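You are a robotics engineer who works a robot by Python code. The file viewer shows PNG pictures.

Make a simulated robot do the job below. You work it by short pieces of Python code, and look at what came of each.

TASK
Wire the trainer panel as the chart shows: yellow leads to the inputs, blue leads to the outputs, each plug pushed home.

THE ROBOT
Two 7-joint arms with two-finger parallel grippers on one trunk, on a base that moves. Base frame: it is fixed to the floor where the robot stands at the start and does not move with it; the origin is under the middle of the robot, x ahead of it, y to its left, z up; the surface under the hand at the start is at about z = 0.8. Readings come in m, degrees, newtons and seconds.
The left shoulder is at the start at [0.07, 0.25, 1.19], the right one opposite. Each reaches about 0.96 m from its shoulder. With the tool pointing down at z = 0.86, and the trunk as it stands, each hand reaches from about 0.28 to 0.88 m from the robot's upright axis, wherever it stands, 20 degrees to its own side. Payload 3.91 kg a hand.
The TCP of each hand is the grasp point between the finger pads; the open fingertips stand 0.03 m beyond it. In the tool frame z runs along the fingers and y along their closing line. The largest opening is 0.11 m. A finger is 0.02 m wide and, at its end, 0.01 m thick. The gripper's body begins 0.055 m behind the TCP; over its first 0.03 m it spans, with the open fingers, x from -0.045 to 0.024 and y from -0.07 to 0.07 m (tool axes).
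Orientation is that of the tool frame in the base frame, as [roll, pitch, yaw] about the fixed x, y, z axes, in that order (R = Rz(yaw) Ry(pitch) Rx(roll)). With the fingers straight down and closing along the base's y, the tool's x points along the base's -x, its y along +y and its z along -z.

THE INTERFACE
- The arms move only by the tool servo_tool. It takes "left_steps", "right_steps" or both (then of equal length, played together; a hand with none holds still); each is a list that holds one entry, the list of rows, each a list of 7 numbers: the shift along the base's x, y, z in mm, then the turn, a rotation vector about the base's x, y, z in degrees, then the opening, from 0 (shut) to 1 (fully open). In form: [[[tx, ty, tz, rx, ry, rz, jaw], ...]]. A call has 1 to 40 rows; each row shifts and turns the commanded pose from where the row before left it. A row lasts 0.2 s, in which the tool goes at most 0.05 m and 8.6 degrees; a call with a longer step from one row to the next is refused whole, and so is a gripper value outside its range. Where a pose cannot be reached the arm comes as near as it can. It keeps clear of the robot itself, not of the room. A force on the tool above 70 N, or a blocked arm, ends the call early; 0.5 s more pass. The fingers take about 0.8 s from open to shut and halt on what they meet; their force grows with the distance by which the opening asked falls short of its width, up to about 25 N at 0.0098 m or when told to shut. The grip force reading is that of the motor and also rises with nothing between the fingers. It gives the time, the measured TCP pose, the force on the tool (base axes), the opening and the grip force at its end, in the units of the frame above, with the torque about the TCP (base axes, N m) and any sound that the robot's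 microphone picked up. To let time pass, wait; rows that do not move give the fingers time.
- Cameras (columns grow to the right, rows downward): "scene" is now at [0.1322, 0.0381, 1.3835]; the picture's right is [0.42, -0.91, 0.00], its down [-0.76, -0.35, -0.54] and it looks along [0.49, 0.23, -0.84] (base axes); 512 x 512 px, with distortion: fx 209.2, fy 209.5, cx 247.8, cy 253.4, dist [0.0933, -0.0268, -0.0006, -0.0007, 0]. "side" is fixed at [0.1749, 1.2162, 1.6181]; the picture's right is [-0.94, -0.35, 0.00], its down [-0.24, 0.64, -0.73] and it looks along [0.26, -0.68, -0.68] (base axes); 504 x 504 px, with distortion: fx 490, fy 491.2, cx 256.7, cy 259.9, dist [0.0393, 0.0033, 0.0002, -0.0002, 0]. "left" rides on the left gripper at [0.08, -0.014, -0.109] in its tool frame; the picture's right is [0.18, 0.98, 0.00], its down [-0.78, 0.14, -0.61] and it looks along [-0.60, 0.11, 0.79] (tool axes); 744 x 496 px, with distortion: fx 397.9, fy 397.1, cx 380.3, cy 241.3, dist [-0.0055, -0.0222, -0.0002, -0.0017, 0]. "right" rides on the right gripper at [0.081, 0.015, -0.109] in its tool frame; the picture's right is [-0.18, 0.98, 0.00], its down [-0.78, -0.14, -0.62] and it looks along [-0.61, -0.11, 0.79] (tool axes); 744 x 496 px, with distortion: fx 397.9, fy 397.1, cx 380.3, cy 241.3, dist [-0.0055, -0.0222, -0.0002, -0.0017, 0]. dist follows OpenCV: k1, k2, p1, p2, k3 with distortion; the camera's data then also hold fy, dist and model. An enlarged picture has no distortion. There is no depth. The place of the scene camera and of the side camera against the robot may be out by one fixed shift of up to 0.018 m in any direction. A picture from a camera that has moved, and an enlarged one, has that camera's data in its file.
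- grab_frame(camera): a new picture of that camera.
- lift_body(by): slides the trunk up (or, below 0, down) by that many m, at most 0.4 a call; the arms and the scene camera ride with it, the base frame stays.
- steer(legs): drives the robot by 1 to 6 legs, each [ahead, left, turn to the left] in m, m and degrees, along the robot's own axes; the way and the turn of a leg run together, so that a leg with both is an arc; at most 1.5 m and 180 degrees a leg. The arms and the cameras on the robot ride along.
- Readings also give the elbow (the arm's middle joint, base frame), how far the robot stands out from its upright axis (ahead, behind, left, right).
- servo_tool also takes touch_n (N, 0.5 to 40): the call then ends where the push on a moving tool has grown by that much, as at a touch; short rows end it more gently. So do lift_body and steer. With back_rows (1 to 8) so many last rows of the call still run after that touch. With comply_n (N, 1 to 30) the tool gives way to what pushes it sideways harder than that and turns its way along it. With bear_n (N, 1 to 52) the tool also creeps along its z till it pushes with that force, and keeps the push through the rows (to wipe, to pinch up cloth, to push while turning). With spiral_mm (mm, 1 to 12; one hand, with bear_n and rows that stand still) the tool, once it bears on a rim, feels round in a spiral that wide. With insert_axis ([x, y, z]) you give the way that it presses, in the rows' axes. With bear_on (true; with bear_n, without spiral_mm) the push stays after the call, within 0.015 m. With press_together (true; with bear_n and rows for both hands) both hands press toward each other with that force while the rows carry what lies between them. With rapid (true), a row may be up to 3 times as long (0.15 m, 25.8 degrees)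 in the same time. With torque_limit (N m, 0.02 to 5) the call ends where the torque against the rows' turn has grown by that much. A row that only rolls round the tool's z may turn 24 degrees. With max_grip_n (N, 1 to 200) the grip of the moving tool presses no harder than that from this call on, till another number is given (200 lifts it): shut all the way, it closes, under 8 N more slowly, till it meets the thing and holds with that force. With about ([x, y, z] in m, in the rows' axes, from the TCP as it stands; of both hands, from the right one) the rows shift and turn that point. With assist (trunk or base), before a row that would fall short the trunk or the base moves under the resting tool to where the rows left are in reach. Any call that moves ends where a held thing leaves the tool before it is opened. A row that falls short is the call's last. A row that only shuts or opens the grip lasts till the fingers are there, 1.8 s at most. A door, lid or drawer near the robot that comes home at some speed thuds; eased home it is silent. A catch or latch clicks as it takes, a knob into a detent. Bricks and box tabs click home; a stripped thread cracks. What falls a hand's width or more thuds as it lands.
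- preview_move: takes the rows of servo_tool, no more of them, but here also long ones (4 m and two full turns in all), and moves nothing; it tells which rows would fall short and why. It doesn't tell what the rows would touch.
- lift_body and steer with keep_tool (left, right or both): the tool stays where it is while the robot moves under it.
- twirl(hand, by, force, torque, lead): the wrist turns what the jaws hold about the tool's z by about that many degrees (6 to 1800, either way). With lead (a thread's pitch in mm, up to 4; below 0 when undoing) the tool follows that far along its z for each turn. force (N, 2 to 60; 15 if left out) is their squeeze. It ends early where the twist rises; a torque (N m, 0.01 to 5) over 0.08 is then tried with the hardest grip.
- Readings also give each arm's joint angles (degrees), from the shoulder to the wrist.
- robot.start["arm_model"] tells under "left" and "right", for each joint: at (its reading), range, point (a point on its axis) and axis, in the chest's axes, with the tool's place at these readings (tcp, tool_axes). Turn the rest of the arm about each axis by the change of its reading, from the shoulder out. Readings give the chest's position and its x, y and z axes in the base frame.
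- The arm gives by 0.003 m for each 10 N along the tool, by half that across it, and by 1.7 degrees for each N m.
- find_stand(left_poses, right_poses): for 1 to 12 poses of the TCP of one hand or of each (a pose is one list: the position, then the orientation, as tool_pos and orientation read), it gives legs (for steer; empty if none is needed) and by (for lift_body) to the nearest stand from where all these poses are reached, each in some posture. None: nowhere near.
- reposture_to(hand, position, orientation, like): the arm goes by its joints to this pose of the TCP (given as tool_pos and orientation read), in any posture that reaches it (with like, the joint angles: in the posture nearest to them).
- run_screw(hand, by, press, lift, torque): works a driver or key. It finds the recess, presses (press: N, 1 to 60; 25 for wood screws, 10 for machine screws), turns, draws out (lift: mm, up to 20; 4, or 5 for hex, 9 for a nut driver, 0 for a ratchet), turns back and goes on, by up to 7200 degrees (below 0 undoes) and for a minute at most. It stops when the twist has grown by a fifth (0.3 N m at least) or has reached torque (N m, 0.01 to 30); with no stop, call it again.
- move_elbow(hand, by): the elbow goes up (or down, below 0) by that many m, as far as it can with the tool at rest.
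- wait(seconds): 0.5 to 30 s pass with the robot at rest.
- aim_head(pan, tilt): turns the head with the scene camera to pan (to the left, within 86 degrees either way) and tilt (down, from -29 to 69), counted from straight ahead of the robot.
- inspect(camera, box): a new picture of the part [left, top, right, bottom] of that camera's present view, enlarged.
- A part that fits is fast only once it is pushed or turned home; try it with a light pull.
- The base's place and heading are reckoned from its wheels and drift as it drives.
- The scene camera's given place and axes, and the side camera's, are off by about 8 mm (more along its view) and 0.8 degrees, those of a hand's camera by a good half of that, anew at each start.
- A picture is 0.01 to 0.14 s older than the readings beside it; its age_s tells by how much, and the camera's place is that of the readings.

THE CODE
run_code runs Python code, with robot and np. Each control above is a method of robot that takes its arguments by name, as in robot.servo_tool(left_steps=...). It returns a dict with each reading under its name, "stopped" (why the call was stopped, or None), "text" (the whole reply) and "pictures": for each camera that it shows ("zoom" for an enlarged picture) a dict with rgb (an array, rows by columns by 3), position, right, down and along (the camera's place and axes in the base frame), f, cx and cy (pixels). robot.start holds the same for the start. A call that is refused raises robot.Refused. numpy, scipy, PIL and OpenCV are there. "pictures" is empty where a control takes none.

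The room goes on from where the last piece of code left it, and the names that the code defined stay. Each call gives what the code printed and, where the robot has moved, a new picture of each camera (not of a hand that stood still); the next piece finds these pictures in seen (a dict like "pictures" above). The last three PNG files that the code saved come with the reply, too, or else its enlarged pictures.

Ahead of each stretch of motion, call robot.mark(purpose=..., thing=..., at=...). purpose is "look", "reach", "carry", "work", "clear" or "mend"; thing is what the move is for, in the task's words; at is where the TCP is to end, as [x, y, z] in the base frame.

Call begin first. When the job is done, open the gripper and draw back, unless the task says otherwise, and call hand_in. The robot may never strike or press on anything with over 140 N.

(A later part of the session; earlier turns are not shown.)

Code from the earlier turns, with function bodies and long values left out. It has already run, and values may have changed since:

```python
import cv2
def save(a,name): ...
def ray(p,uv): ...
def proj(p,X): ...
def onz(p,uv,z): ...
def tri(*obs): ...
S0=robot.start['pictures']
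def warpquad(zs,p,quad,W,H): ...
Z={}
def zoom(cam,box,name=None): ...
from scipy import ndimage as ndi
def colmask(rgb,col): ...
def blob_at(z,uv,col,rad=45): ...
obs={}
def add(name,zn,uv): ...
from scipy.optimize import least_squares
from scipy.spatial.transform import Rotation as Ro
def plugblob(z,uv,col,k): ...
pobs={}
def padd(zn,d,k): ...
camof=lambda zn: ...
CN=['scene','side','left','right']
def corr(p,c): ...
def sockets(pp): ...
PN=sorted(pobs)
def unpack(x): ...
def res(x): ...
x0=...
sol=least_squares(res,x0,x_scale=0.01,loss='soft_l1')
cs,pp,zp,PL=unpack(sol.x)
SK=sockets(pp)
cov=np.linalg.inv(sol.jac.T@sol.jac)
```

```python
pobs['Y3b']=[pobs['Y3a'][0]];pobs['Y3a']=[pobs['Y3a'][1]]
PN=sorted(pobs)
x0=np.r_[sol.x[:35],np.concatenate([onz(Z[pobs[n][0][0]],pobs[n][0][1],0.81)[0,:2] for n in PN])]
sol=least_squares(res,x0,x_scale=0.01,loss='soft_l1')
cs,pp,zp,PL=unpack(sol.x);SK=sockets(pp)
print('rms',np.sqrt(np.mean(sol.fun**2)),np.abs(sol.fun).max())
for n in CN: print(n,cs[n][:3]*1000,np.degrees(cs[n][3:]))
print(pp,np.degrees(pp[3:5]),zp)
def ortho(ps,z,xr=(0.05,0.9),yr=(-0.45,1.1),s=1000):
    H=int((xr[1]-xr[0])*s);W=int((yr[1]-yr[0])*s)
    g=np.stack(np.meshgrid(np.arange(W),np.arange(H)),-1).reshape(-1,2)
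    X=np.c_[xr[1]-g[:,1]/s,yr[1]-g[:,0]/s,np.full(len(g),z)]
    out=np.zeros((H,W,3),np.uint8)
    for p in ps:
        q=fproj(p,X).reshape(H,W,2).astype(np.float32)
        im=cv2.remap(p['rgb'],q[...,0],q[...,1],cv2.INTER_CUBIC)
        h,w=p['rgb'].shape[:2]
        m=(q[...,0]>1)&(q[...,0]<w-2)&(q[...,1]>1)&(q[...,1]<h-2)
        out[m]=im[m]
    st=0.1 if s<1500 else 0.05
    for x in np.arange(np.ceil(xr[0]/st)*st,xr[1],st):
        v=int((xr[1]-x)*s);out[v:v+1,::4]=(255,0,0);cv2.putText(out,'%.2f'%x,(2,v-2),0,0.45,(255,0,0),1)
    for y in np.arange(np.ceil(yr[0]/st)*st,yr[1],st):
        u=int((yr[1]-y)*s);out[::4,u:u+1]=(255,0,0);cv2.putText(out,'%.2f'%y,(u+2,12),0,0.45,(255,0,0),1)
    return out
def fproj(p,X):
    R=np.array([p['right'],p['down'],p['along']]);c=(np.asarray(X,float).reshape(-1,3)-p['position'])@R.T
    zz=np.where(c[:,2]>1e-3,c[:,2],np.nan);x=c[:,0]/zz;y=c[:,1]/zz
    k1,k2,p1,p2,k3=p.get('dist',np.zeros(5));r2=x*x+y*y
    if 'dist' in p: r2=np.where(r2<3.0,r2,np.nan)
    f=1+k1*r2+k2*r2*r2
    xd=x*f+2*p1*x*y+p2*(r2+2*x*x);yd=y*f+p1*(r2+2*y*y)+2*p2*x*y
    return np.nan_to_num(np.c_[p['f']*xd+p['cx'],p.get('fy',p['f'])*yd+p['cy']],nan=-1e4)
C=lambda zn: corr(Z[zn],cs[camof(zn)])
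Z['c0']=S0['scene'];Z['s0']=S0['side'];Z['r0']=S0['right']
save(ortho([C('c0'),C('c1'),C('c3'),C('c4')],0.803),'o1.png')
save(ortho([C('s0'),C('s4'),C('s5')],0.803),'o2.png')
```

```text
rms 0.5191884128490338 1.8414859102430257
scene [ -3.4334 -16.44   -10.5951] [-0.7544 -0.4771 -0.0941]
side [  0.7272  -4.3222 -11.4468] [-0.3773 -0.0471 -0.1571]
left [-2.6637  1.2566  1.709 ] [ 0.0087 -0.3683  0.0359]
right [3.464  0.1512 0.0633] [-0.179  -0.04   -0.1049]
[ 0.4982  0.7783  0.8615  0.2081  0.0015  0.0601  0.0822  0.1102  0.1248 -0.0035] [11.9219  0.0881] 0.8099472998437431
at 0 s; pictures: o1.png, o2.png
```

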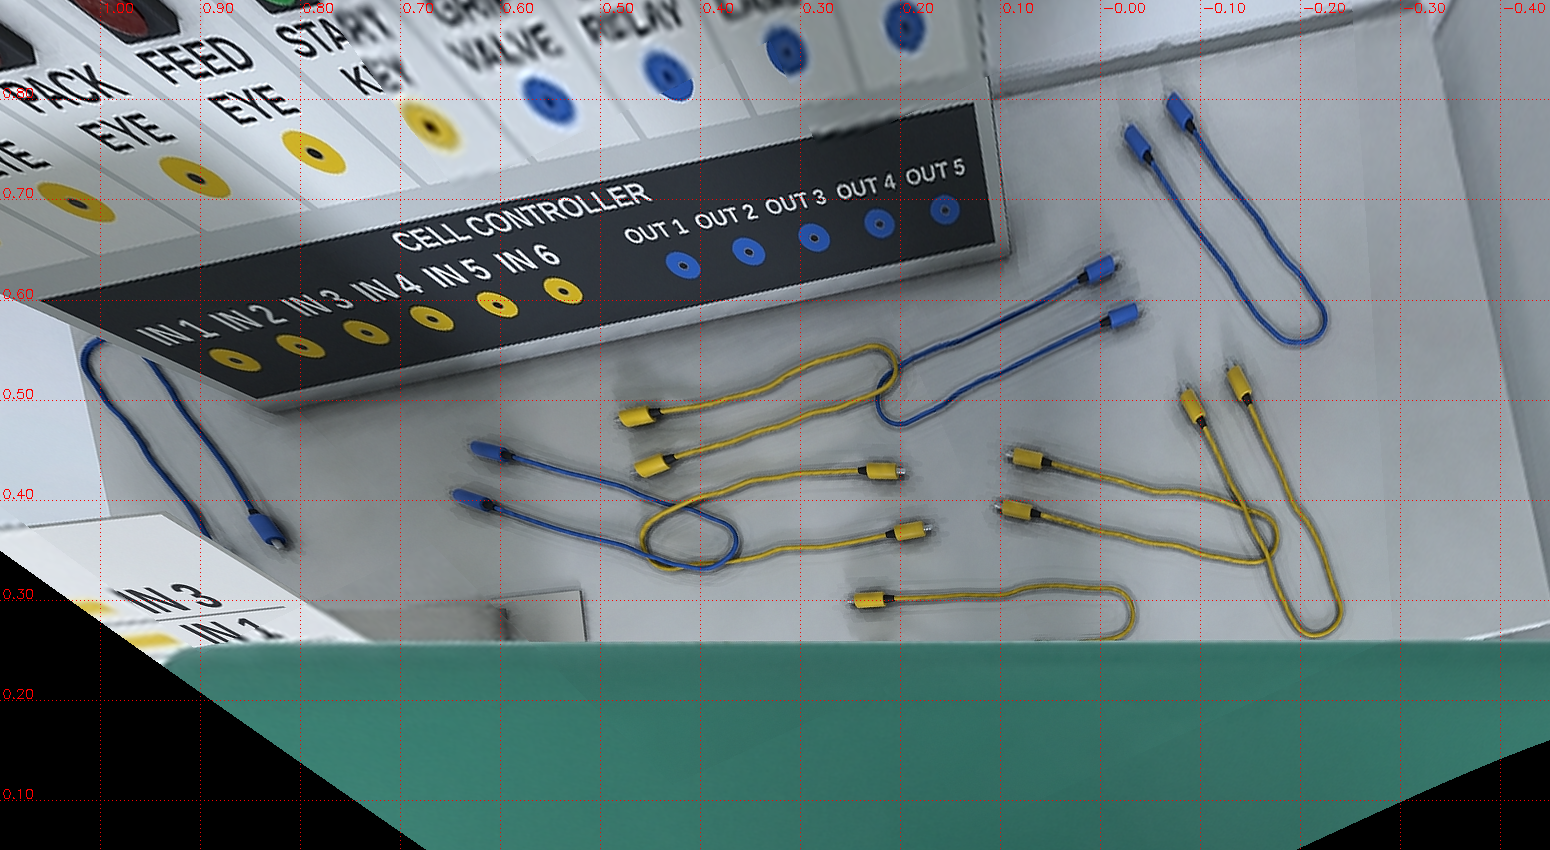

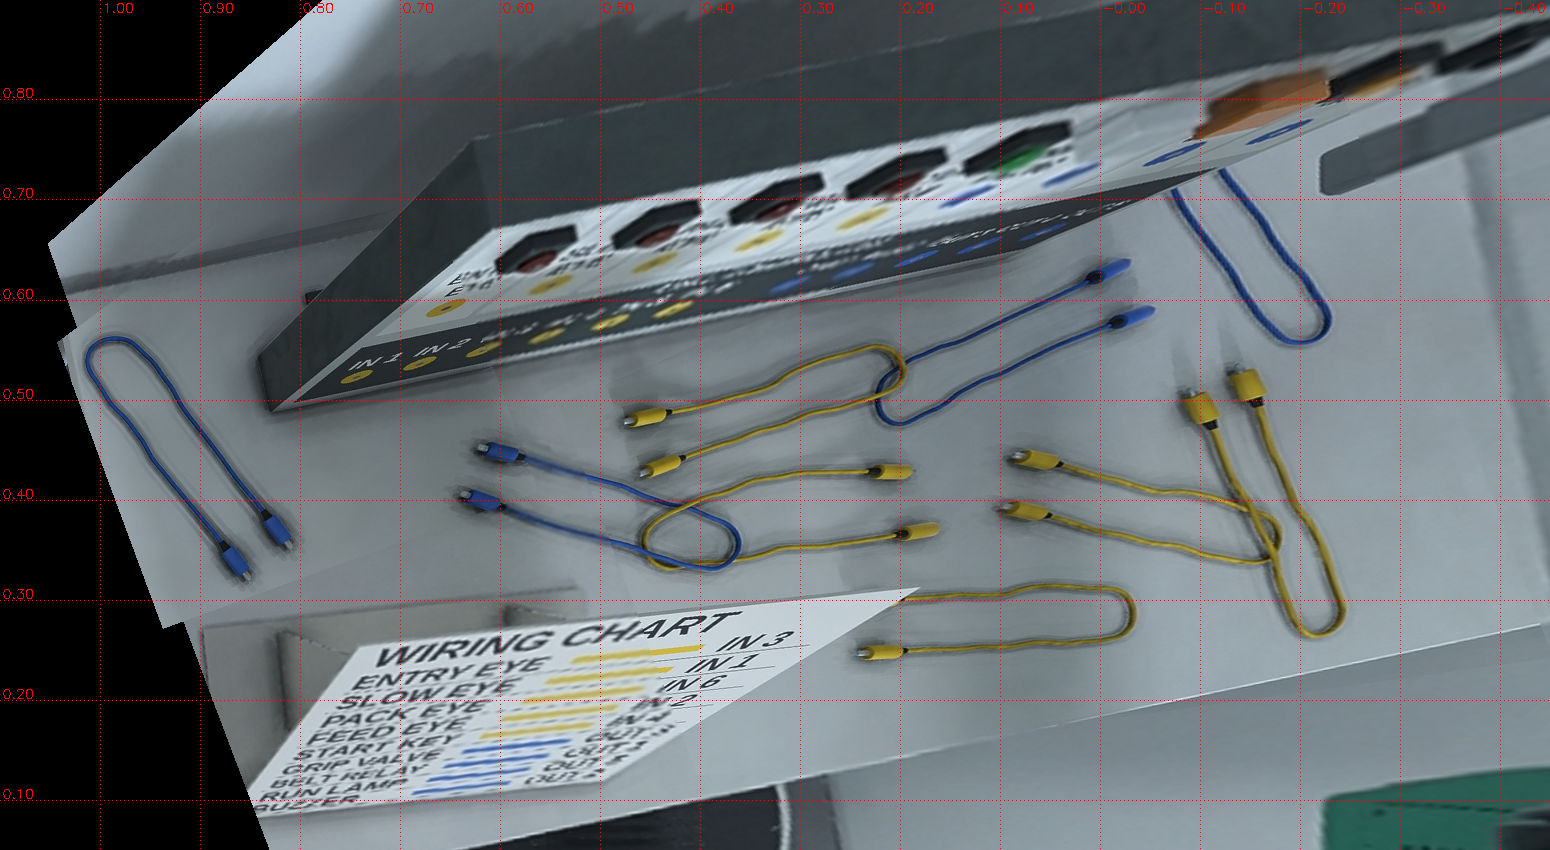

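```python
print('chart top right',tri((C('c1'),(105,405)),(C('s4'),(332,287))))
print('panel top left front',tri((C('c1'),(23,71)),(C('s3'),(181,329))))
print('panel top left back',tri((C('c1'),(77,39)),(C('s3'),(124,324))))
print('panel top right front',tri((C('c2'),(499,131)),(C('s3'),(319,12))))
print('panel bottom left',tri((C('c1'),(250,380)),(C('s5'),(269,241))))
zc=tri((C('c1'),(105,405)),(C('s4'),(332,287)))[0][2]
print('chart top left',onz(C('s0'),(307,409),zc))
print('chart bottom right',onz(C('s0'),(402,335),0.805))
P=onz(C('l1'),[(167,327),(215,324),(349,321),(394,320),(282,285),(282,360),(365,306),(365,335),(100,316),(100,337)],0.81)
print(P);print(np.linalg.norm(np.diff(P,axis=0),axis=1))
d=np.linalg.norm(P[1]-C('l1')['position']);v=(P[1]-C('l1')['position'])
print(np.degrees(np.arccos(ray(C('l1'),(282,285))[0]@ray(C('l1'),(282,360))[0]))*np.pi/180*d,np.arccos(ray(C('l1'),(365,306))[0]@ray(C('l1'),(365,335))[0])*d,np.arccos(ray(C('l1'),(100,316))[0]@ray(C('l1'),(100,337))[0])*d)
zoom('side',[275,252,325,302]);zoom('scene',[140,228,195,283]);zoom('side',[325,135,375,185])
```

```text
chart top right (array([0.2693, 0.5157, 1.064 ]), [np.float64(0.001369723809998243), np.float64(0.0013697238099983045)])
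panel top left front (array([0.4876, 0.8293, 1.1008]), [np.float64(0.0008272757638845405), np.float64(0.0008272757638847033)])
panel top left back (array([0.544 , 0.8421, 1.1005]), [np.float64(1.0452280643901147e-06), np.float64(1.0452280644504368e-06)])
panel top right front (array([0.6445, 0.0874, 1.1003]), [np.float64(0.00038428290564773276), np.float64(0.00038428290564754465)])
panel bottom left (array([0.4879, 0.8295, 0.8013]), [np.float64(0.0005761927014495733), np.float64(0.0005761927014497952)])
chart top left [[0.2277 0.8911 1.064 ]]
chart bottom right [[0.1156 0.507  0.805 ]]
[[0.4858 0.4358 0.81  ]
 [0.4834 0.4456 0.81  ]
 [0.4778 0.4731 0.81  ]
 [0.4759 0.4823 0.81  ]
 [0.4735 0.4581 0.81  ]
 [0.4878 0.4606 0.81  ]
 [0.4743 0.4758 0.81  ]
 [0.4798 0.4769 0.81  ]
 [0.4862 0.4218 0.81  ]
 [0.4902 0.4223 0.81  ]]
[0.0101 0.028  0.0094 0.0243 0.0145 0.0203 0.0056 0.0555 0.0041]
0.014146949271798059 0.0054660861650260555 0.003957254795354386
at 0 s; pictures: 025_zoom.png, 026_zoom.png, 027_zoom.png
```

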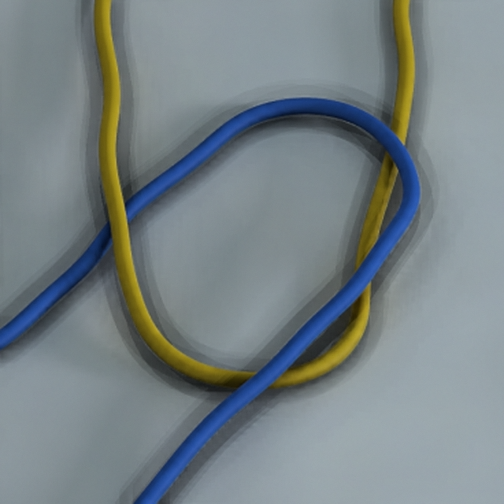

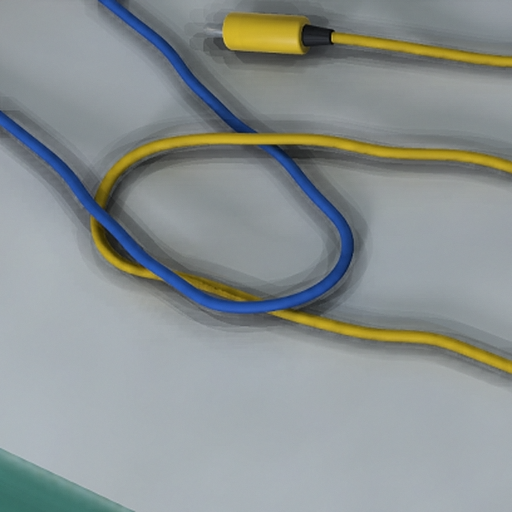

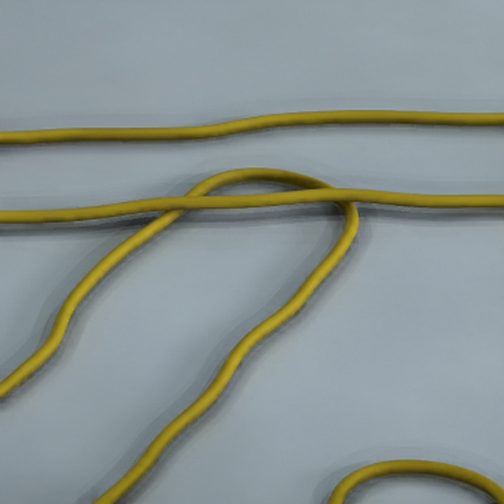

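```python
zoom('side',[200,0,340,140],'s6');zoom('side',[254,0,504,250],'s7');zoom('scene',[0,0,130,130],'c5')
print(proj(C('s6'),[robot.start['left_tool_pos']]),proj(C('s7'),[robot.start['left_elbow']]),proj(C('s0'),[robot.start['right_tool_pos']]))
```

```text
[[229.8265 328.9555]] [[527.8415 132.5294]] [[303.4986  -6.7201]]
at 0 s; pictures: 028_zoom.png, 029_zoom.png, 030_zoom.png
```

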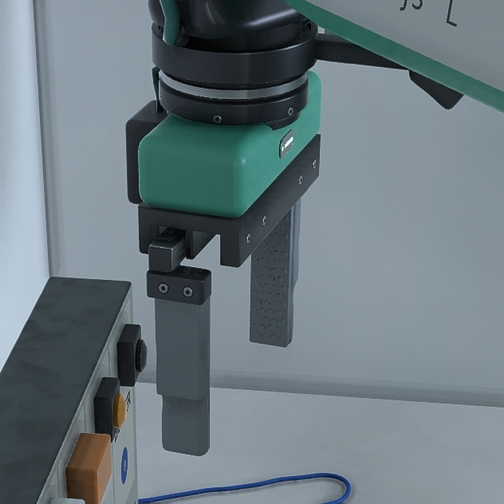

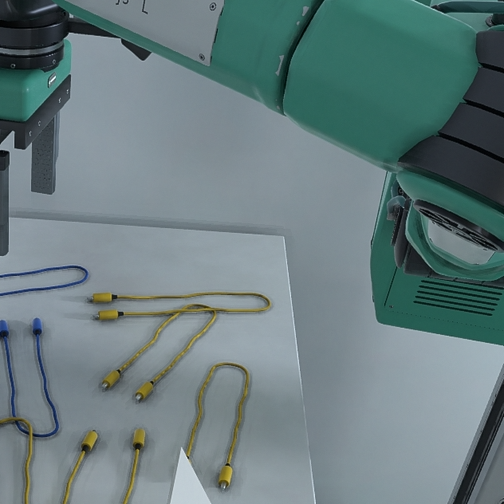

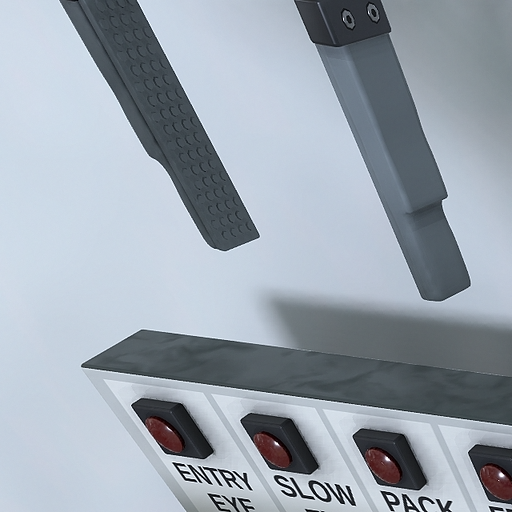

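```python
def Rof(o): return Ro.from_euler('xyz',o,degrees=True).as_matrix()
def pose(r,h): return np.array(r[h+'_tool_pos']),Rof(r[h+'_orientation'])
def drawpts(p,segs,col=(255,0,0)):
    im=p['rgb'].copy()
    for a,b in segs:
        q=fproj(p,np.array([a,b]))
        if np.abs(q).max()<9000: cv2.line(im,tuple(int(v*16) for v in q[0]),tuple(int(v*16) for v in q[1]),col,1,cv2.LINE_AA,4)
    return im
def box(lo,hi,T,R):
    import itertools
    c=[np.array(v) for v in itertools.product(*zip(lo,hi))]
    return [(T+R@a,T+R@b) for i,a in enumerate(c) for b in c[i+1:] if np.sum(a!=b)==1]
def fingers(T,R,w):
    return box((-.01,w/2,-.03),(.01,w/2+.01,.03),T,R)+box((-.01,-w/2-.01,-.03),(.01,-w/2,.03),T,R)
T,R=pose(robot.start,'left')
zoom('left',[130,120,330,320],'l5');zoom('left',[470,170,670,370],'l6')
a=drawpts(C('l5'),fingers(T,R,.11));b=drawpts(C('l6'),fingers(T,R,.11))
save(np.hstack([a,b]),'a.png')
save(drawpts(C('s6'),fingers(T,R,.11)+box((-.045,-.07,-.085),(.024,.07,-.055),T,R)+box((.07,-.024,-.119),(.09,-.004,-.099),T,R)),'b.png')
T,R=pose(robot.start,'right')
zoom('right',[100,160,300,360],'r5');zoom('right',[490,110,690,310],'r6')
a=drawpts(C('r5'),fingers(T,R,.11));b=drawpts(C('r6'),fingers(T,R,.11))
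save(np.hstack([a,b]),'c.png')
for h in('left','right'):
    T,R=pose(robot.start,h);p=S0[h]
    print(h,R.T@(p['position']-T),[R.T@p[k] for k in('right','down','along')])
```

```text
left [ 0.0819 -0.015  -0.1095] [array([0.175 , 0.9846, 0.0016]), array([-0.7759,  0.1388, -0.6154]), array([-0.6061,  0.1065,  0.7883])]
right [ 0.0801  0.0147 -0.1076] [array([-0.177 ,  0.9843, -0.0025]), array([-0.774 , -0.1408, -0.6173]), array([-0.6079, -0.1072,  0.7867])]
at 0 s; pictures: a.png, b.png, c.png
```

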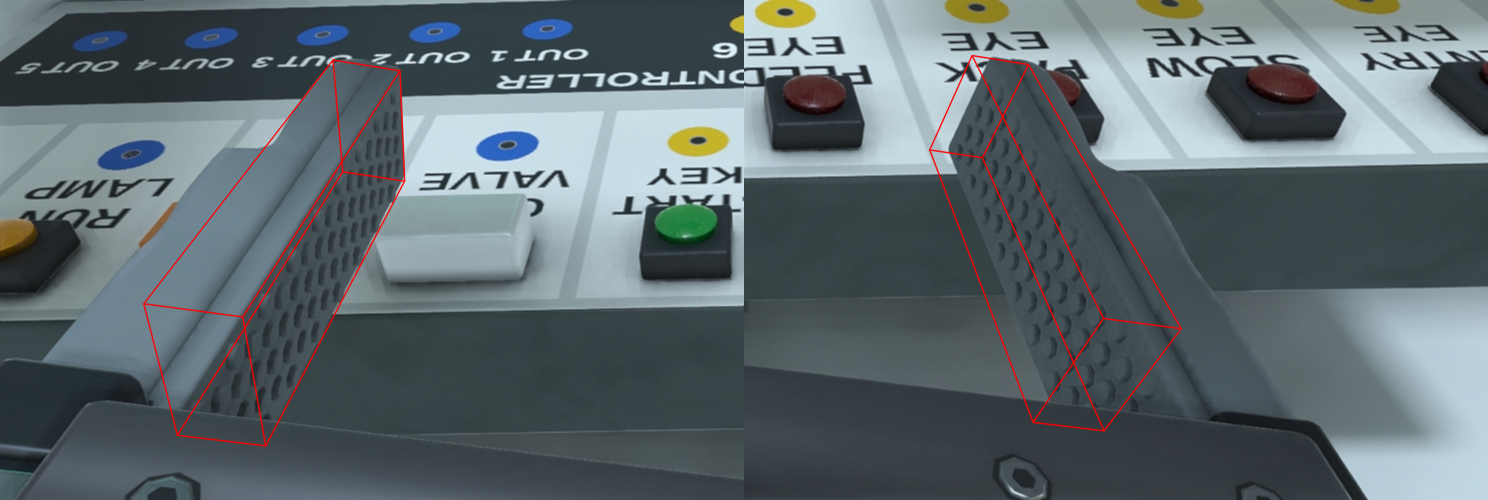

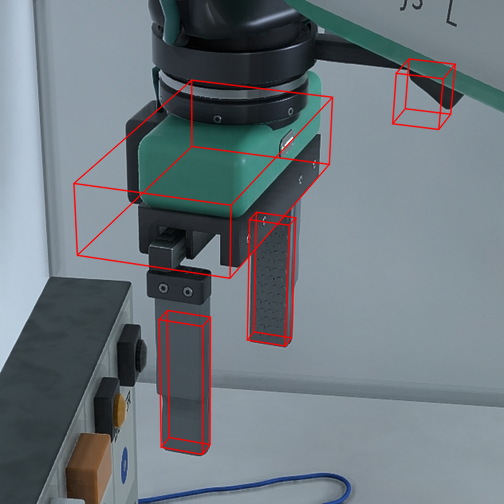

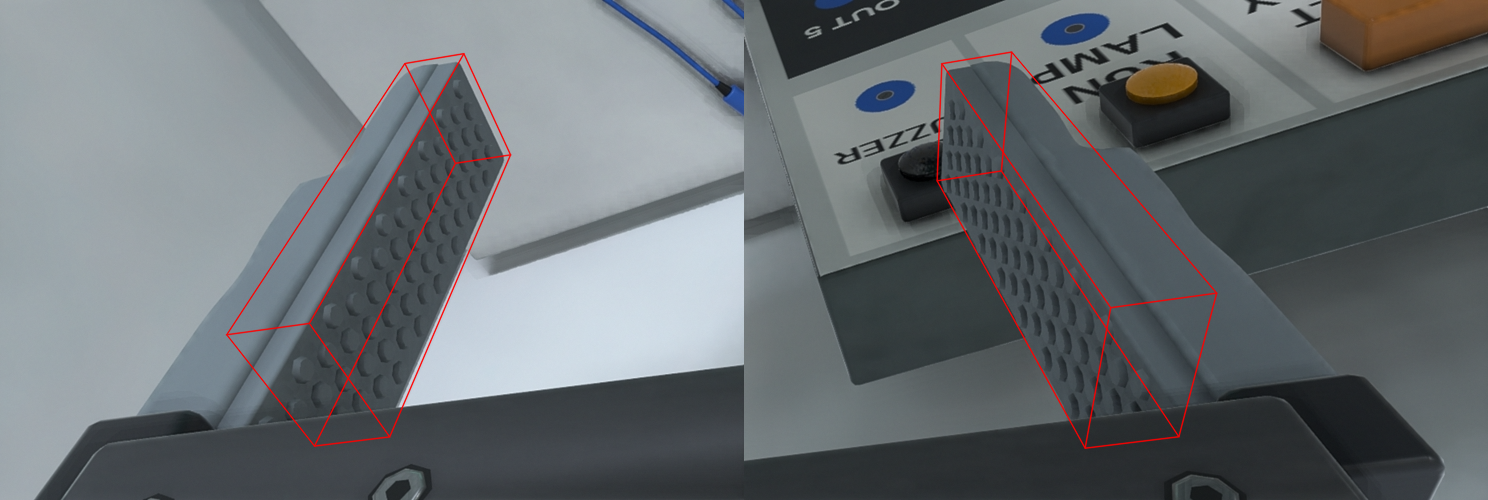

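```python
yaw=pp[3]
Uv=np.array([np.cos(yaw),np.sin(yaw),0]);Vv=np.array([-np.sin(yaw),np.cos(yaw),0]);Zv=np.array([0,0,1.])
RP=np.c_[Uv,Vv,Zv]
toP=lambda X:np.asarray(X)@RP
toW=lambda X:np.asarray(X)@RP.T
# headings from the black strain relief next to each body
def heading(z,X,zz=0.81):
    s=4000;h=0.035
    g=np.stack(np.meshgrid(np.arange(-h,h,1/s),np.arange(-h,h,1/s)),-1)
    W=np.c_[g.reshape(-1,2)+X[:2],np.full(g.shape[0]*g.shape[1],zz)]
    q=fproj(z,W).reshape(*g.shape).astype(np.float32)
    im=cv2.remap(z['rgb'],q[...,0],q[...,1],cv2.INTER_LINEAR,borderValue=(128,128,128)).astype(float)
    r=np.linalg.norm(g,axis=-1);m=(im.max(-1)<55)&(r>0.014)&(r<0.026)
    c=g[m].mean(0);return np.degrees(np.arctan2(-c[1],-c[0])),m.sum()
HD={}
for n in PN:
    l=[(zn,)+heading(C(zn),PL[n]) for zn,_ in pobs[n]]
    g=[a for _,a,k in l if k>60]
    HD[n]=np.degrees(np.angle(np.mean(np.exp(1j*np.radians(g)))))
    print(n,toP(PL[n]),round(HD[n]-np.degrees(yaw),1),[(a,round(b-np.degrees(yaw),1),int(c)) for a,b,c in l])
for n in SK: print(n,toP(SK[n]))
for uv in [(439,160),(504,168),(441,110)]:
    v=ray(C('s0'),uv)[0];o=C('s0')['position']
    print(uv,[(o+v*(y-o[1])/v[1]).round(3) for y in(0.15,0.1,0,-0.1)])
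print(robot.preview_move(left_steps=[[[0,-100,-100,0,0,0,1]]]))
```

```text
B1a [0.532  0.7315 0.8099] 161.4 [('s5', np.float64(-140.2), 2245), ('c1', np.float64(72.4), 2333), ('l4', np.float64(-190.1), 1852)]
B1b [0.5102 0.7794 0.8099] -148.3 [('s5', np.float64(-148.3), 1987)]
B2a [0.5608 0.4991 0.8099] 33.6 [('s5', np.float64(-66.4), 1813), ('c4', np.float64(62.6), 1581), ('l4', np.float64(63.6), 1615)]
B2b [0.5178 0.5265 0.8099] 40.9 [('s5', np.float64(-100.2), 976), ('c4', np.float64(59.3), 1867), ('l4', np.float64(59.2), 2199)]
B3a [ 0.6117 -0.128   0.8099] -77.1 [('s4', np.float64(-83.1), 1494), ('c3', np.float64(-72.4), 1438), ('r2', np.float64(-75.1), 1231), ('l0', np.float64(-77.8), 956)]
B3b [ 0.5628 -0.1409  0.8099] -82.9 [('s4', np.float64(-86.8), 1313), ('c3', np.float64(-79.6), 1179), ('r2', np.float64(-82.2), 1007), ('l0', np.float64(-82.9), 837)]
B4a [ 0.7261 -0.1903  0.8099] 24.4 [('c3', np.float64(23.9), 1121), ('r2', np.float64(24.9), 1094)]
B4b [ 0.7476 -0.2371  0.8099] 25.0 [('c3', np.float64(24.8), 1160), ('r2', np.float64(25.2), 1057)]
Y1a [0.5649 0.3497 0.8099] 89.6 [('s4', np.float64(102.6), 729), ('c4', np.float64(77.0), 2427), ('l1', np.float64(89.2), 1432)]
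Y1b [0.5151 0.3444 0.8099] 100.9 [('s4', np.float64(111.3), 529), ('c4', np.float64(90.5), 1518)]
Y2a [0.4614 0.1233 0.8099] -102.4 [('s4', np.float64(-104.3), 1456), ('c3', np.float64(-100.6), 991)]
Y2b [0.3983 0.1093 0.8099] -91.1 [('s4', np.float64(-95.0), 1248), ('c3', np.float64(-87.3), 1082)]
Y3a [0.3384 0.1616 0.8099] 84.3 [('c3', np.float64(84.3), 1207)]
Y3b [0.2889 0.1675 0.8099] 83.2 [('s4', np.float64(83.2), 271)]
Y4a [ 0.443  -0.0209  0.8099] 55.3 [('s4', np.float64(50.5), 617), ('c3', np.float64(60.1), 1842)]
Y4b [0.3958 0.0003 0.8099] 61.7 [('s4', np.float64(61.9), 450), ('c3', np.float64(61.4), 1608)]
Y5a [ 0.4604 -0.1902  0.8099] 15.6 [('s4', np.float64(11.7), 1368), ('c3', np.float64(16.9), 1108), ('r2', np.float64(18.1), 1025)]
Y5b [ 0.4731 -0.2395  0.8099] 9.1 [('s4', np.float64(-1.5), 1871), ('c3', np.float64(14.4), 1134), ('r2', np.float64(14.3), 1119)]
IN1 [0.6482 0.6586 0.8615]
IN2 [0.6482 0.5985 0.8615]
IN3 [0.6482 0.5384 0.8615]
IN4 [0.6482 0.4784 0.8615]
IN5 [0.6482 0.4183 0.8615]
IN6 [0.6482 0.3582 0.8615]
OUT1 [0.6482 0.248  0.8615]
OUT2 [0.6482 0.1879 0.8615]
OUT3 [0.6482 0.1278 0.8615]
OUT4 [0.6482 0.0678 0.8615]
OUT5 [0.6482 0.0077 0.8615]
ENTRY [0.6484 0.6621 0.9863]
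SLOW [0.6484 0.5799 0.9863]
PACK [0.6484 0.4976 0.9863]
FEED [0.6484 0.4154 0.9863]
START [0.6484 0.3332 0.9863]
GRIP [0.6484 0.251  0.9863]
BELT [0.6484 0.1687 0.9863]
LAMP [0.6484 0.0865 0.9863]
BUZZER [0.6484 0.0043 0.9863]
(439, 160) [array([0.125, 0.15 , 1.012]), array([0.123, 0.1  , 0.984]), array([ 0.118, -0.   ,  0.928]), array([ 0.113, -0.1  ,  0.872])]
(504, 168) [array([-0.009,  0.15 ,  1.019]), array([-0.018,  0.1  ,  0.992]), array([-0.035,  0.   ,  0.936]), array([-0.053, -0.1  ,  0.881])]
(441, 110) [array([0.15 , 0.15 , 1.128]), array([0.149, 0.1  , 1.105]), array([0.146, 0.   , 1.06 ]), array([ 0.144, -0.1  ,  1.015])]
{'stopped': None, 'text': 'every row is in reach', 'every row is in reach': '', 'pictures': {}}
at 0 s; pictures: scene, side
```

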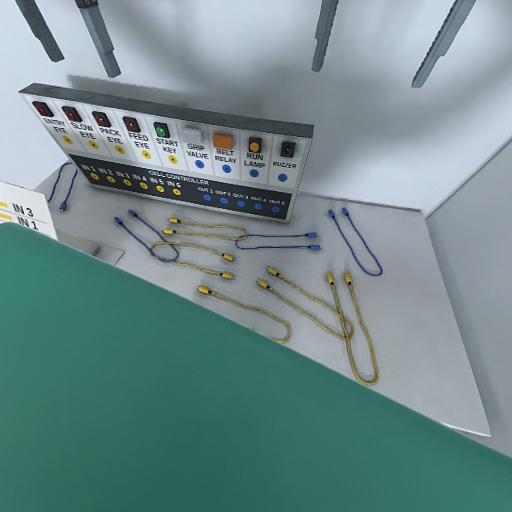

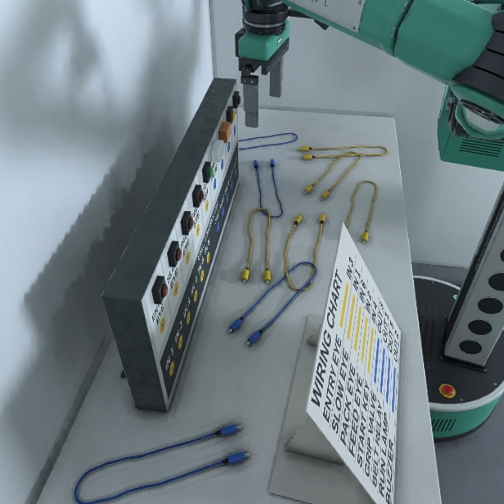

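```python
AM=robot.start['arm_model']
def rot(a,t):
    K=np.array([[0,-a[2],a[1]],[a[2],0,-a[0]],[-a[1],a[0],0]]);return np.eye(3)+np.sin(t)*K+(1-np.cos(t))*K@K
_M={h:dict(ax=np.array(AM[h]['axis'])/np.linalg.norm(AM[h]['axis'],axis=1,keepdims=True),pt=np.array(AM[h]['point']),at=np.radians(AM[h]['at']),tcp=np.array(AM[h]['tcp']),R=np.array(AM[h]['tool_axes']).T,rg=np.array(AM[h]['range'])) for h in AM}
def fk(h,q):
    m=_M[h];R=np.eye(3);t=np.zeros(3);P=[];A=[]
    for i in range(7):
        P.append(R@m['pt'][i]+t);A.append(R@m['ax'][i])
        r=rot(m['ax'][i],np.radians(q[i])-m['at'][i]);t=t+R@(m['pt'][i]-r@m['pt'][i]);R=R@r
    return R@m['tcp']+t,R@m['R'],np.array(P),np.array(A)
def ik(h,T,R,q0,elb=None,it=60):
    q=np.array(q0,float);rg=_M[h]['rg']
    for k in range(it):
        t,r,P,A=fk(h,q)
        e=np.r_[T-t,0.3*Ro.from_matrix(R@r.T).as_rotvec()]
        J=np.r_[np.cross(A,t-P).T,0.3*A.T]
        Ji=J.T@np.linalg.inv(J@J.T+1e-4*np.eye(6));dq=Ji@e
        if elb is not None and k<it-10:
            Je=np.zeros((3,7));Je[:,:3]=np.cross(A[:3],P[3]-P[:3]).T
            n=np.linalg.svd(J)[2][-1];g=Je@n
            dq=dq+n*(g@(elb-P[3]-Je@dq))/(g@g+1e-4)*0.5
        elif np.linalg.norm(e)<1e-4: break
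        s=np.abs(dq).max()
        if s>0.3: dq*=0.3/s
        q=np.clip(q+np.degrees(dq),rg[:,0],rg[:,1])
    t,r,P,A=fk(h,q)
    return q,np.linalg.norm(np.r_[T-t,0.3*Ro.from_matrix(R@r.T).as_rotvec()])
def toolR(hd,th,roll=0):
    # panel frame; hd heading of the pin, th tilt of the fingers below the pin's axis; camera beneath/behind
    t=np.radians(th);z=np.array([np.cos(t),0,-np.sin(t)]);x=np.array([-np.sin(t),0,-np.cos(t)])
    return Ro.from_euler('z',hd,degrees=True).as_matrix()@Ro.from_euler('x',roll,degrees=True).as_matrix()@np.c_[x,np.cross(z,x),z]
def plug_in_tool(th,back=0.020,h=0.0058):
    # centre of the plug's front face in the tool frame
    R=toolR(0,th);corner=np.array([0.01,0,0.03])
    return corner+R.T@np.array([back,0,h])
def grasp_pose(c,hd,th,**k):
    R=toolR(hd,th);front=np.array([c[0],c[1],0.807])+0.014*np.array([np.cos(np.radians(hd)),np.sin(np.radians(hd)),0])
    return front-R@plug_in_tool(th,**k),R
def ins_pose(s,th,roll=0,**k):
    R=toolR(0,th,roll);return s-R@plug_in_tool(th,**k),R
SP={n:toP(SK[n])*[1,1,0]+[0,0,0.86 if SK[n][2]<0.9 else 0.985] for n in SK}
PP={n:toP(PL[n]) for n in PL}
HP=dict(B1a=205,B1b=208,B2a=63,B2b=59,B3a=-76,B3b=-82,B4a=24.5,B4b=25,Y1a=89,Y1b=98,Y2a=-102,Y2b=-90,Y3a=84,Y3b=83,Y4a=59,Y4b=61,Y5a=17,Y5b=14)
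cTR=toP([0.2693,0.5157,1.064]);cTL=toP([0.2277,0.8911,1.064]);cBR=toP([0.1156,0.507,0.805])
def d_chart(X):
    e1=cTL-cTR;L1=np.linalg.norm(e1);e1/=L1;e2=cBR-cTR;e2-=e1*(e2@e1);L2=np.linalg.norm(e2);e2/=L2
    Y=X-cTR;a=np.clip(Y@e1,0,L1);b=np.clip(Y@e2,0,L2)
    return np.linalg.norm(Y-a[:,None]*e1-b[:,None]*e2,axis=1)
def d_box(X,lo,hi): return np.linalg.norm(np.maximum(np.maximum(np.array(lo)-X,X-np.array(hi)),0),axis=1)
def d_panel(X): return np.minimum(d_box(X,(0.648,-0.048,0.8),(0.708,0.711,1.1)),d_box(X,(0.625,-0.02,1.04),(0.65,0.69,1.09)))
def spheres(h,q):
    t,R,P,A=fk(h,q);S,E,W=P[1],P[3],P[5]
    L=[(S+(E-S)*s,0.07,0) for s in np.linspace(0.25,1,6)]+[(E+(W-E)*s,0.065-0.015*s,1) for s in np.linspace(0.15,1,7)]
    L+=[(t+R@[0,0,-0.145],0.045,2),(t+R@[0,0,-0.115],0.04,2),(t+R@[0.085,0,-0.115],0.02,2),(t+R@[-0.03,0,-0.09],0.02,2)]
    L+=[(t+R@[0,y,z],0.026,2) for y in(-0.043,0,0.043) for z in(-0.075,-0.095)]
    return np.array([l[0] for l in L]),np.array([l[1] for l in L]),np.array([l[2] for l in L])
def clear(h,q,cp,cR):
    X,r,k=spheres(h,q);Xp=X@cR.T+cp
    ch=(d_chart(Xp)-r).min();pa=(d_panel(Xp)-r);tb=(Xp[:,2]-0.8-r).min()
    me=(d_box(X,(-0.2,-0.15,-0.18),(0.14,0.15,0.3))-r)[2:].min()
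    return dict(chart=ch,panel=pa[k<2].min(),hpanel=pa[k==2].min(),table=tb,me=me)
def stand(u,v,hd,dz=0): return np.array([u,v,1.19+dz]),Ro.from_euler('z',hd,degrees=True).as_matrix()
def family(h,T,R,cp,cR,q0=None):
    Tc=cR.T@(T-cp);Rc=cR.T@R;S=_M[h]['pt'][1];W=Tc-0.19*Rc[:,2];d=W-S;L=np.linalg.norm(d)
    if L>0.768: return []
    d/=L;a=(0.4005**2-0.3705**2+L*L)/(2*L);rr=np.sqrt(0.4005**2-a*a)
    up=np.array([0,0,1.])-d*d[2];up/=np.linalg.norm(up);out=np.cross(up,d)*(1 if h=='left' else -1);o=[]
    q=np.array(AM[h]['at'] if q0 is None else q0)
    for sw in range(-20,141,20):
        E=S+a*d+rr*(up*np.cos(np.radians(sw))+out*np.sin(np.radians(sw)))
        q1,e=ik(h,Tc,Rc,q,E,it=30)
        if e<1e-3 and np.linalg.norm(fk(h,q1)[2][3]-E)<0.02:
            q=q1;rg=_M[h]['rg'];o.append((sw,q1,clear(h,q1,cp,cR),np.minimum(q1-rg[:,0],rg[:,1]-q1).min()))
    return o
def report(name,h,T,R,st):
    o=family(h,T,R,*st)
    ok=[x for x in o if min(x[2]['chart'],x[2]['panel'],x[2]['me'])>0.015 and x[3]>3]
    if not ok: print(name,h,'NO',[(x[0],round(min(x[2]['chart'],x[2]['panel'],x[2]['me']),3),int(x[3])) for x in o]);return
    b=max(ok,key=lambda x:min(x[2]['chart'],x[2]['panel'],x[2]['me'],x[3]/250))
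    print(name,h,[x[0] for x in ok],b[0],b[1].round(0).astype(int),{k:int(v*1000) for k,v in b[2].items()})
import time;t0=time.time()
for st in (stand(0,0,-12),stand(0,0.25,0)):
    print('STAND',st[0])
    for n in PP:
        for h in('left','right'): report(n,h,*grasp_pose(PP[n],HP[n],50),st)
    for n in('IN1','IN2','IN3','IN4','IN6','ENTRY','SLOW','PACK','FEED','OUT1','OUT5','BUZZER'):
        for h in('left','right'): report(n,h,*ins_pose(SP[n],50),st)
print(time.time()-t0)
```

```text
STAND [0.   0.   1.19]
B1a left NO []
B1a right NO []
B1b left NO []
B1b right NO []
B2a left [20, 40] 20 [-57 135  -6 113  47 -50 160] {'chart': 61, 'panel': 87, 'hpanel': 52, 'table': 44, 'me': 191}
B2a right NO []
B2b left NO [(20, np.float64(0.007), 11), (40, np.float64(-0.017), 20), (60, np.float64(-0.037), 23), (80, np.float64(-0.033), 26), (100, np.float64(-0.037), 26), (120, np.float64(-0.049), 23), (140, np.float64(-0.024), 22)]
B2b right NO []
B3a left NO []
B3a right [40, 60, 80, 100] 40 [  97  -17 -140   68  -86   78  -34] {'chart': 445, 'panel': 20, 'hpanel': -14, 'table': 44, 'me': 67}
B3b left NO []
B3b right [40, 60, 80] 60 [  90   -7 -126   77  -99   92  -24] {'chart': 441, 'panel': 53, 'hpanel': 28, 'table': 44, 'me': 88}
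B4a left NO []
B4a right [60, 80, 100, 120] 80 [  79   24 -106   78 -120   33 -143] {'chart': 679, 'panel': 156, 'hpanel': 104, 'table': 44, 'me': 150}
B4b left NO []
B4b right [60, 80, 100] 60 [  90   21 -125   72 -101   18 -150] {'chart': 730, 'panel': 199, 'hpanel': 151, 'table': 44, 'me': 148}
Y1a left NO []
Y1a right NO []
Y1b left NO []
Y1b right NO []
Y2a left NO [(140, np.float64(-0.014), 21)]
Y2a right NO []
Y2b left NO [(20, np.float64(0.111), 0)]
Y2b right NO []
Y3a left NO []
Y3a right [60, 80, 100] 80 [  81   -2 -118  111 -136   33 -140] {'chart': 328, 'panel': 228, 'hpanel': 247, 'table': 44, 'me': 95}
Y3b left NO []
Y3b right [60, 80, 100, 120] 100 [  66    1 -109  116 -141   49 -146] {'chart': 321, 'panel': 274, 'hpanel': 298, 'table': 44, 'me': 74}
Y4a left NO []
Y4a right [60, 80, 100, 120] 100 [  62   29  -96  117 -138   48 -152] {'chart': 493, 'panel': 238, 'hpanel': 182, 'table': 44, 'me': 153}
Y4b left NO []
Y4b right [80, 100, 120] 100 [  63   27 -101  123 -145   50 -145] {'chart': 470, 'panel': 270, 'hpanel': 222, 'table': 44, 'me': 148}
Y5a left NO []
Y5a right [100, 120] 100 [  54   45  -90  127 -161   64 -116] {'chart': 606, 'panel': 319, 'hpanel': 263, 'table': 44, 'me': 176}
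Y5b left NO []
Y5b right [80, 100, 120, 140] 120 [  26   44  -55  125 -158   68 -140] {'chart': 652, 'panel': 333, 'hpanel': 273, 'table': 44, 'me': 178}
IN1 left NO [(40, np.float64(-0.006), 0), (60, np.float64(-0.029), 49), (80, np.float64(-0.048), 11), (100, np.float64(-0.04), 0), (120, np.float64(-0.045), 1)]
IN1 right NO []
IN2 left [-20, 0, 20] 0 [-47 133 -35  94 104  28  37] {'chart': 42, 'panel': 80, 'hpanel': 46, 'table': 97, 'me': 196}
IN2 right NO []
IN3 left NO [(20, np.float64(0.032), 0), (40, np.float64(0.011), 35), (60, np.float64(-0.016), 41), (80, np.float64(-0.037), 8)]
IN3 right NO []
IN4 left [20, 40] 20 [-39 129 -22 109 -26 -20 161] {'chart': 45, 'panel': 80, 'hpanel': 46, 'table': 97, 'me': 203}
IN4 right NO []
IN6 left [20, 40] 40 [-46 122   0 118  16 -33 117] {'chart': 51, 'panel': 80, 'hpanel': 46, 'table': 97, 'me': 214}
IN6 right NO []
ENTRY left [40, 60, 80, 100] 60 [ 26 109 -53  89 116 -26 -11] {'chart': 69, 'panel': 95, 'hpanel': 23, 'table': 222, 'me': 239}
ENTRY right NO []
SLOW left [40, 60, 80, 100] 40 [ -2 121 -40 102 120  -9   2] {'chart': 76, 'panel': 95, 'hpanel': 23, 'table': 222, 'me': 219}
SLOW right NO []
PACK left [40, 60, 80, 100] 40 [ -7 124 -31 112  63 -12  64] {'chart': 84, 'panel': 95, 'hpanel': 23, 'table': 222, 'me': 212}
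PACK right NO []
FEED left [20, 40, 60, 80] 60 [ -3 111 -19 119  58 -34  66] {'chart': 91, 'panel': 95, 'hpanel': 23, 'table': 222, 'me': 234}
FEED right NO []
OUT1 left [40] 40 [-58 134  15 122  22 -44 125] {'chart': 116, 'panel': 80, 'hpanel': 46, 'table': 97, 'me': 191}
OUT1 right NO []
OUT5 left NO []
OUT5 right [40, 60, 80, 100, 120] 80 [  85    1 -108   90 -138   69  -87] {'chart': 409, 'panel': 80, 'hpanel': 46, 'table': 97, 'me': 103}
BUZZER left NO []
BUZZER right [20, 40, 60, 80, 100, 120] 80 [  94    4 -100   95 -127   75  -92] {'chart': 416, 'panel': 95, 'hpanel': 23, 'table': 222, 'me': 109}
STAND [0.   0.25 1.19]
B1a left NO []
B1a right NO []
B1b left NO []
B1b right NO []
B2a left NO []
B2a right [40, 60, 80, 100, 120] 100 [  68    1  -96   81 -130   45 -151] {'chart': 121, 'panel': 92, 'hpanel': 52, 'table': 44, 'me': 89}
B2b left NO []
B2b right [60, 80, 100, 120, 140] 100 [  68   -3  -98   84 -138   49 -136] {'chart': 68, 'panel': 121, 'hpanel': 101, 'table': 44, 'me': 80}
B3a left NO []
B3a right [60, 80, 100] 60 [  94   36 -129   94 -118   83  -37] {'chart': 445, 'panel': 20, 'hpanel': -14, 'table': 44, 'me': 180}
B3b left NO []
B3b right [60, 80, 100] 60 [  95   40 -131  101 -117   86  -29] {'chart': 441, 'panel': 53, 'hpanel': 28, 'table': 44, 'me': 187}
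B4a left NO []
B4a right NO []
B4b left NO []
B4b right NO []
Y1a left NO []
Y1a right NO []
Y1b left NO []
Y1b right NO []
Y2a left NO []
Y2a right [40, 60, 80] 60 [  93    7 -128   97  -84   92    9] {'chart': 190, 'panel': 87, 'hpanel': 102, 'table': 44, 'me': 118}
Y2b left NO []
Y2b right [40, 60, 80] 60 [  94    7 -130  111  -91   91   14] {'chart': 164, 'panel': 125, 'hpanel': 180, 'table': 44, 'me': 117}
Y3a left NO []
Y3a right [60] 60 [  94   45 -141  135 -158   20 -137] {'chart': 328, 'panel': 239, 'hpanel': 247, 'table': 44, 'me': 152}
Y3b left NO []
Y3b right [80] 80 [  70   55 -119  141 -148   34 -159] {'chart': 321, 'panel': 298, 'hpanel': 298, 'table': 44, 'me': 103}
Y4a left NO []
Y4a right NO []
Y4b left NO []
Y4b right NO [(60, np.float64(0.23), 0)]
Y5a left NO []
Y5a right [60] 60 [ -20   95  -22  122 -157   20 -119] {'chart': 569, 'panel': 319, 'hpanel': 263, 'table': 44, 'me': 251}
Y5b left NO []
Y5b right [60] 60 [   4   95  -45  117 -145   17 -130] {'chart': 571, 'panel': 333, 'hpanel': 273, 'table': 44, 'me': 251}
IN1 left NO [(20, np.float64(0.032), 0), (40, np.float64(0.012), 7), (120, np.float64(-0.051), 35), (140, np.float64(-0.042), 35)]
IN1 right NO []
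IN2 left [40] 40 [-61 137  20 111  24 -31 115] {'chart': 22, 'panel': 80, 'hpanel': 46, 'table': 97, 'me': 185}
IN2 right NO []
IN3 left NO [(40, np.float64(0.034), 2)]
IN3 right NO []
IN4 left NO []
IN4 right [80, 100] 100 [  72  -14  -94   67 -146   81  -92] {'chart': 68, 'panel': 80, 'hpanel': 46, 'table': 97, 'me': 61}
IN6 left NO []
IN6 right [40, 60, 80, 100] 80 [  84    1 -108   88 -137   75  -79] {'chart': 107, 'panel': 80, 'hpanel': 46, 'table': 97, 'me': 104}
ENTRY left [40, 60] 60 [-44 119  25 113  61 -35  66] {'chart': 69, 'panel': 95, 'hpanel': 23, 'table': 222, 'me': 217}
ENTRY right NO []
SLOW left [40, 60] 60 [-52 126  35 117  55 -43  79] {'chart': 76, 'panel': 95, 'hpanel': 23, 'table': 222, 'me': 205}
SLOW right NO []
PACK left [60] 60 [-59 134  44 118  53 -50  89] {'chart': 84, 'panel': 95, 'hpanel': 23, 'table': 222, 'me': 188}
PACK right [80, 100, 120] 100 [  81  -17  -86   69 -140   89  -96] {'chart': 84, 'panel': 95, 'hpanel': 23, 'table': 222, 'me': 64}
FEED left NO [(60, np.float64(0.095), 2)]
FEED right [40, 60, 80, 100, 120] 100 [  81   -4  -85   84 -140   92  -95] {'chart': 94, 'panel': 95, 'hpanel': 23, 'table': 222, 'me': 90}
OUT1 left NO []
OUT1 right [40, 60, 80, 100] 60 [  98   10 -125  101 -134   63  -68] {'chart': 188, 'panel': 80, 'hpanel': 46, 'table': 97, 'me': 124}
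OUT5 left NO []
OUT5 right [60, 80, 100, 120] 80 [  83   51 -107  113 -146   60  -97] {'chart': 409, 'panel': 80, 'hpanel': 46, 'table': 97, 'me': 205}
BUZZER left NO []
BUZZER right [60, 80, 100, 120, 140] 80 [  99   54 -107  118 -129   65 -103] {'chart': 416, 'panel': 95, 'hpanel': 23, 'table': 222, 'me': 210}
29.121837854385376
at 0 s; pictures: none, as the robot has not moved
```

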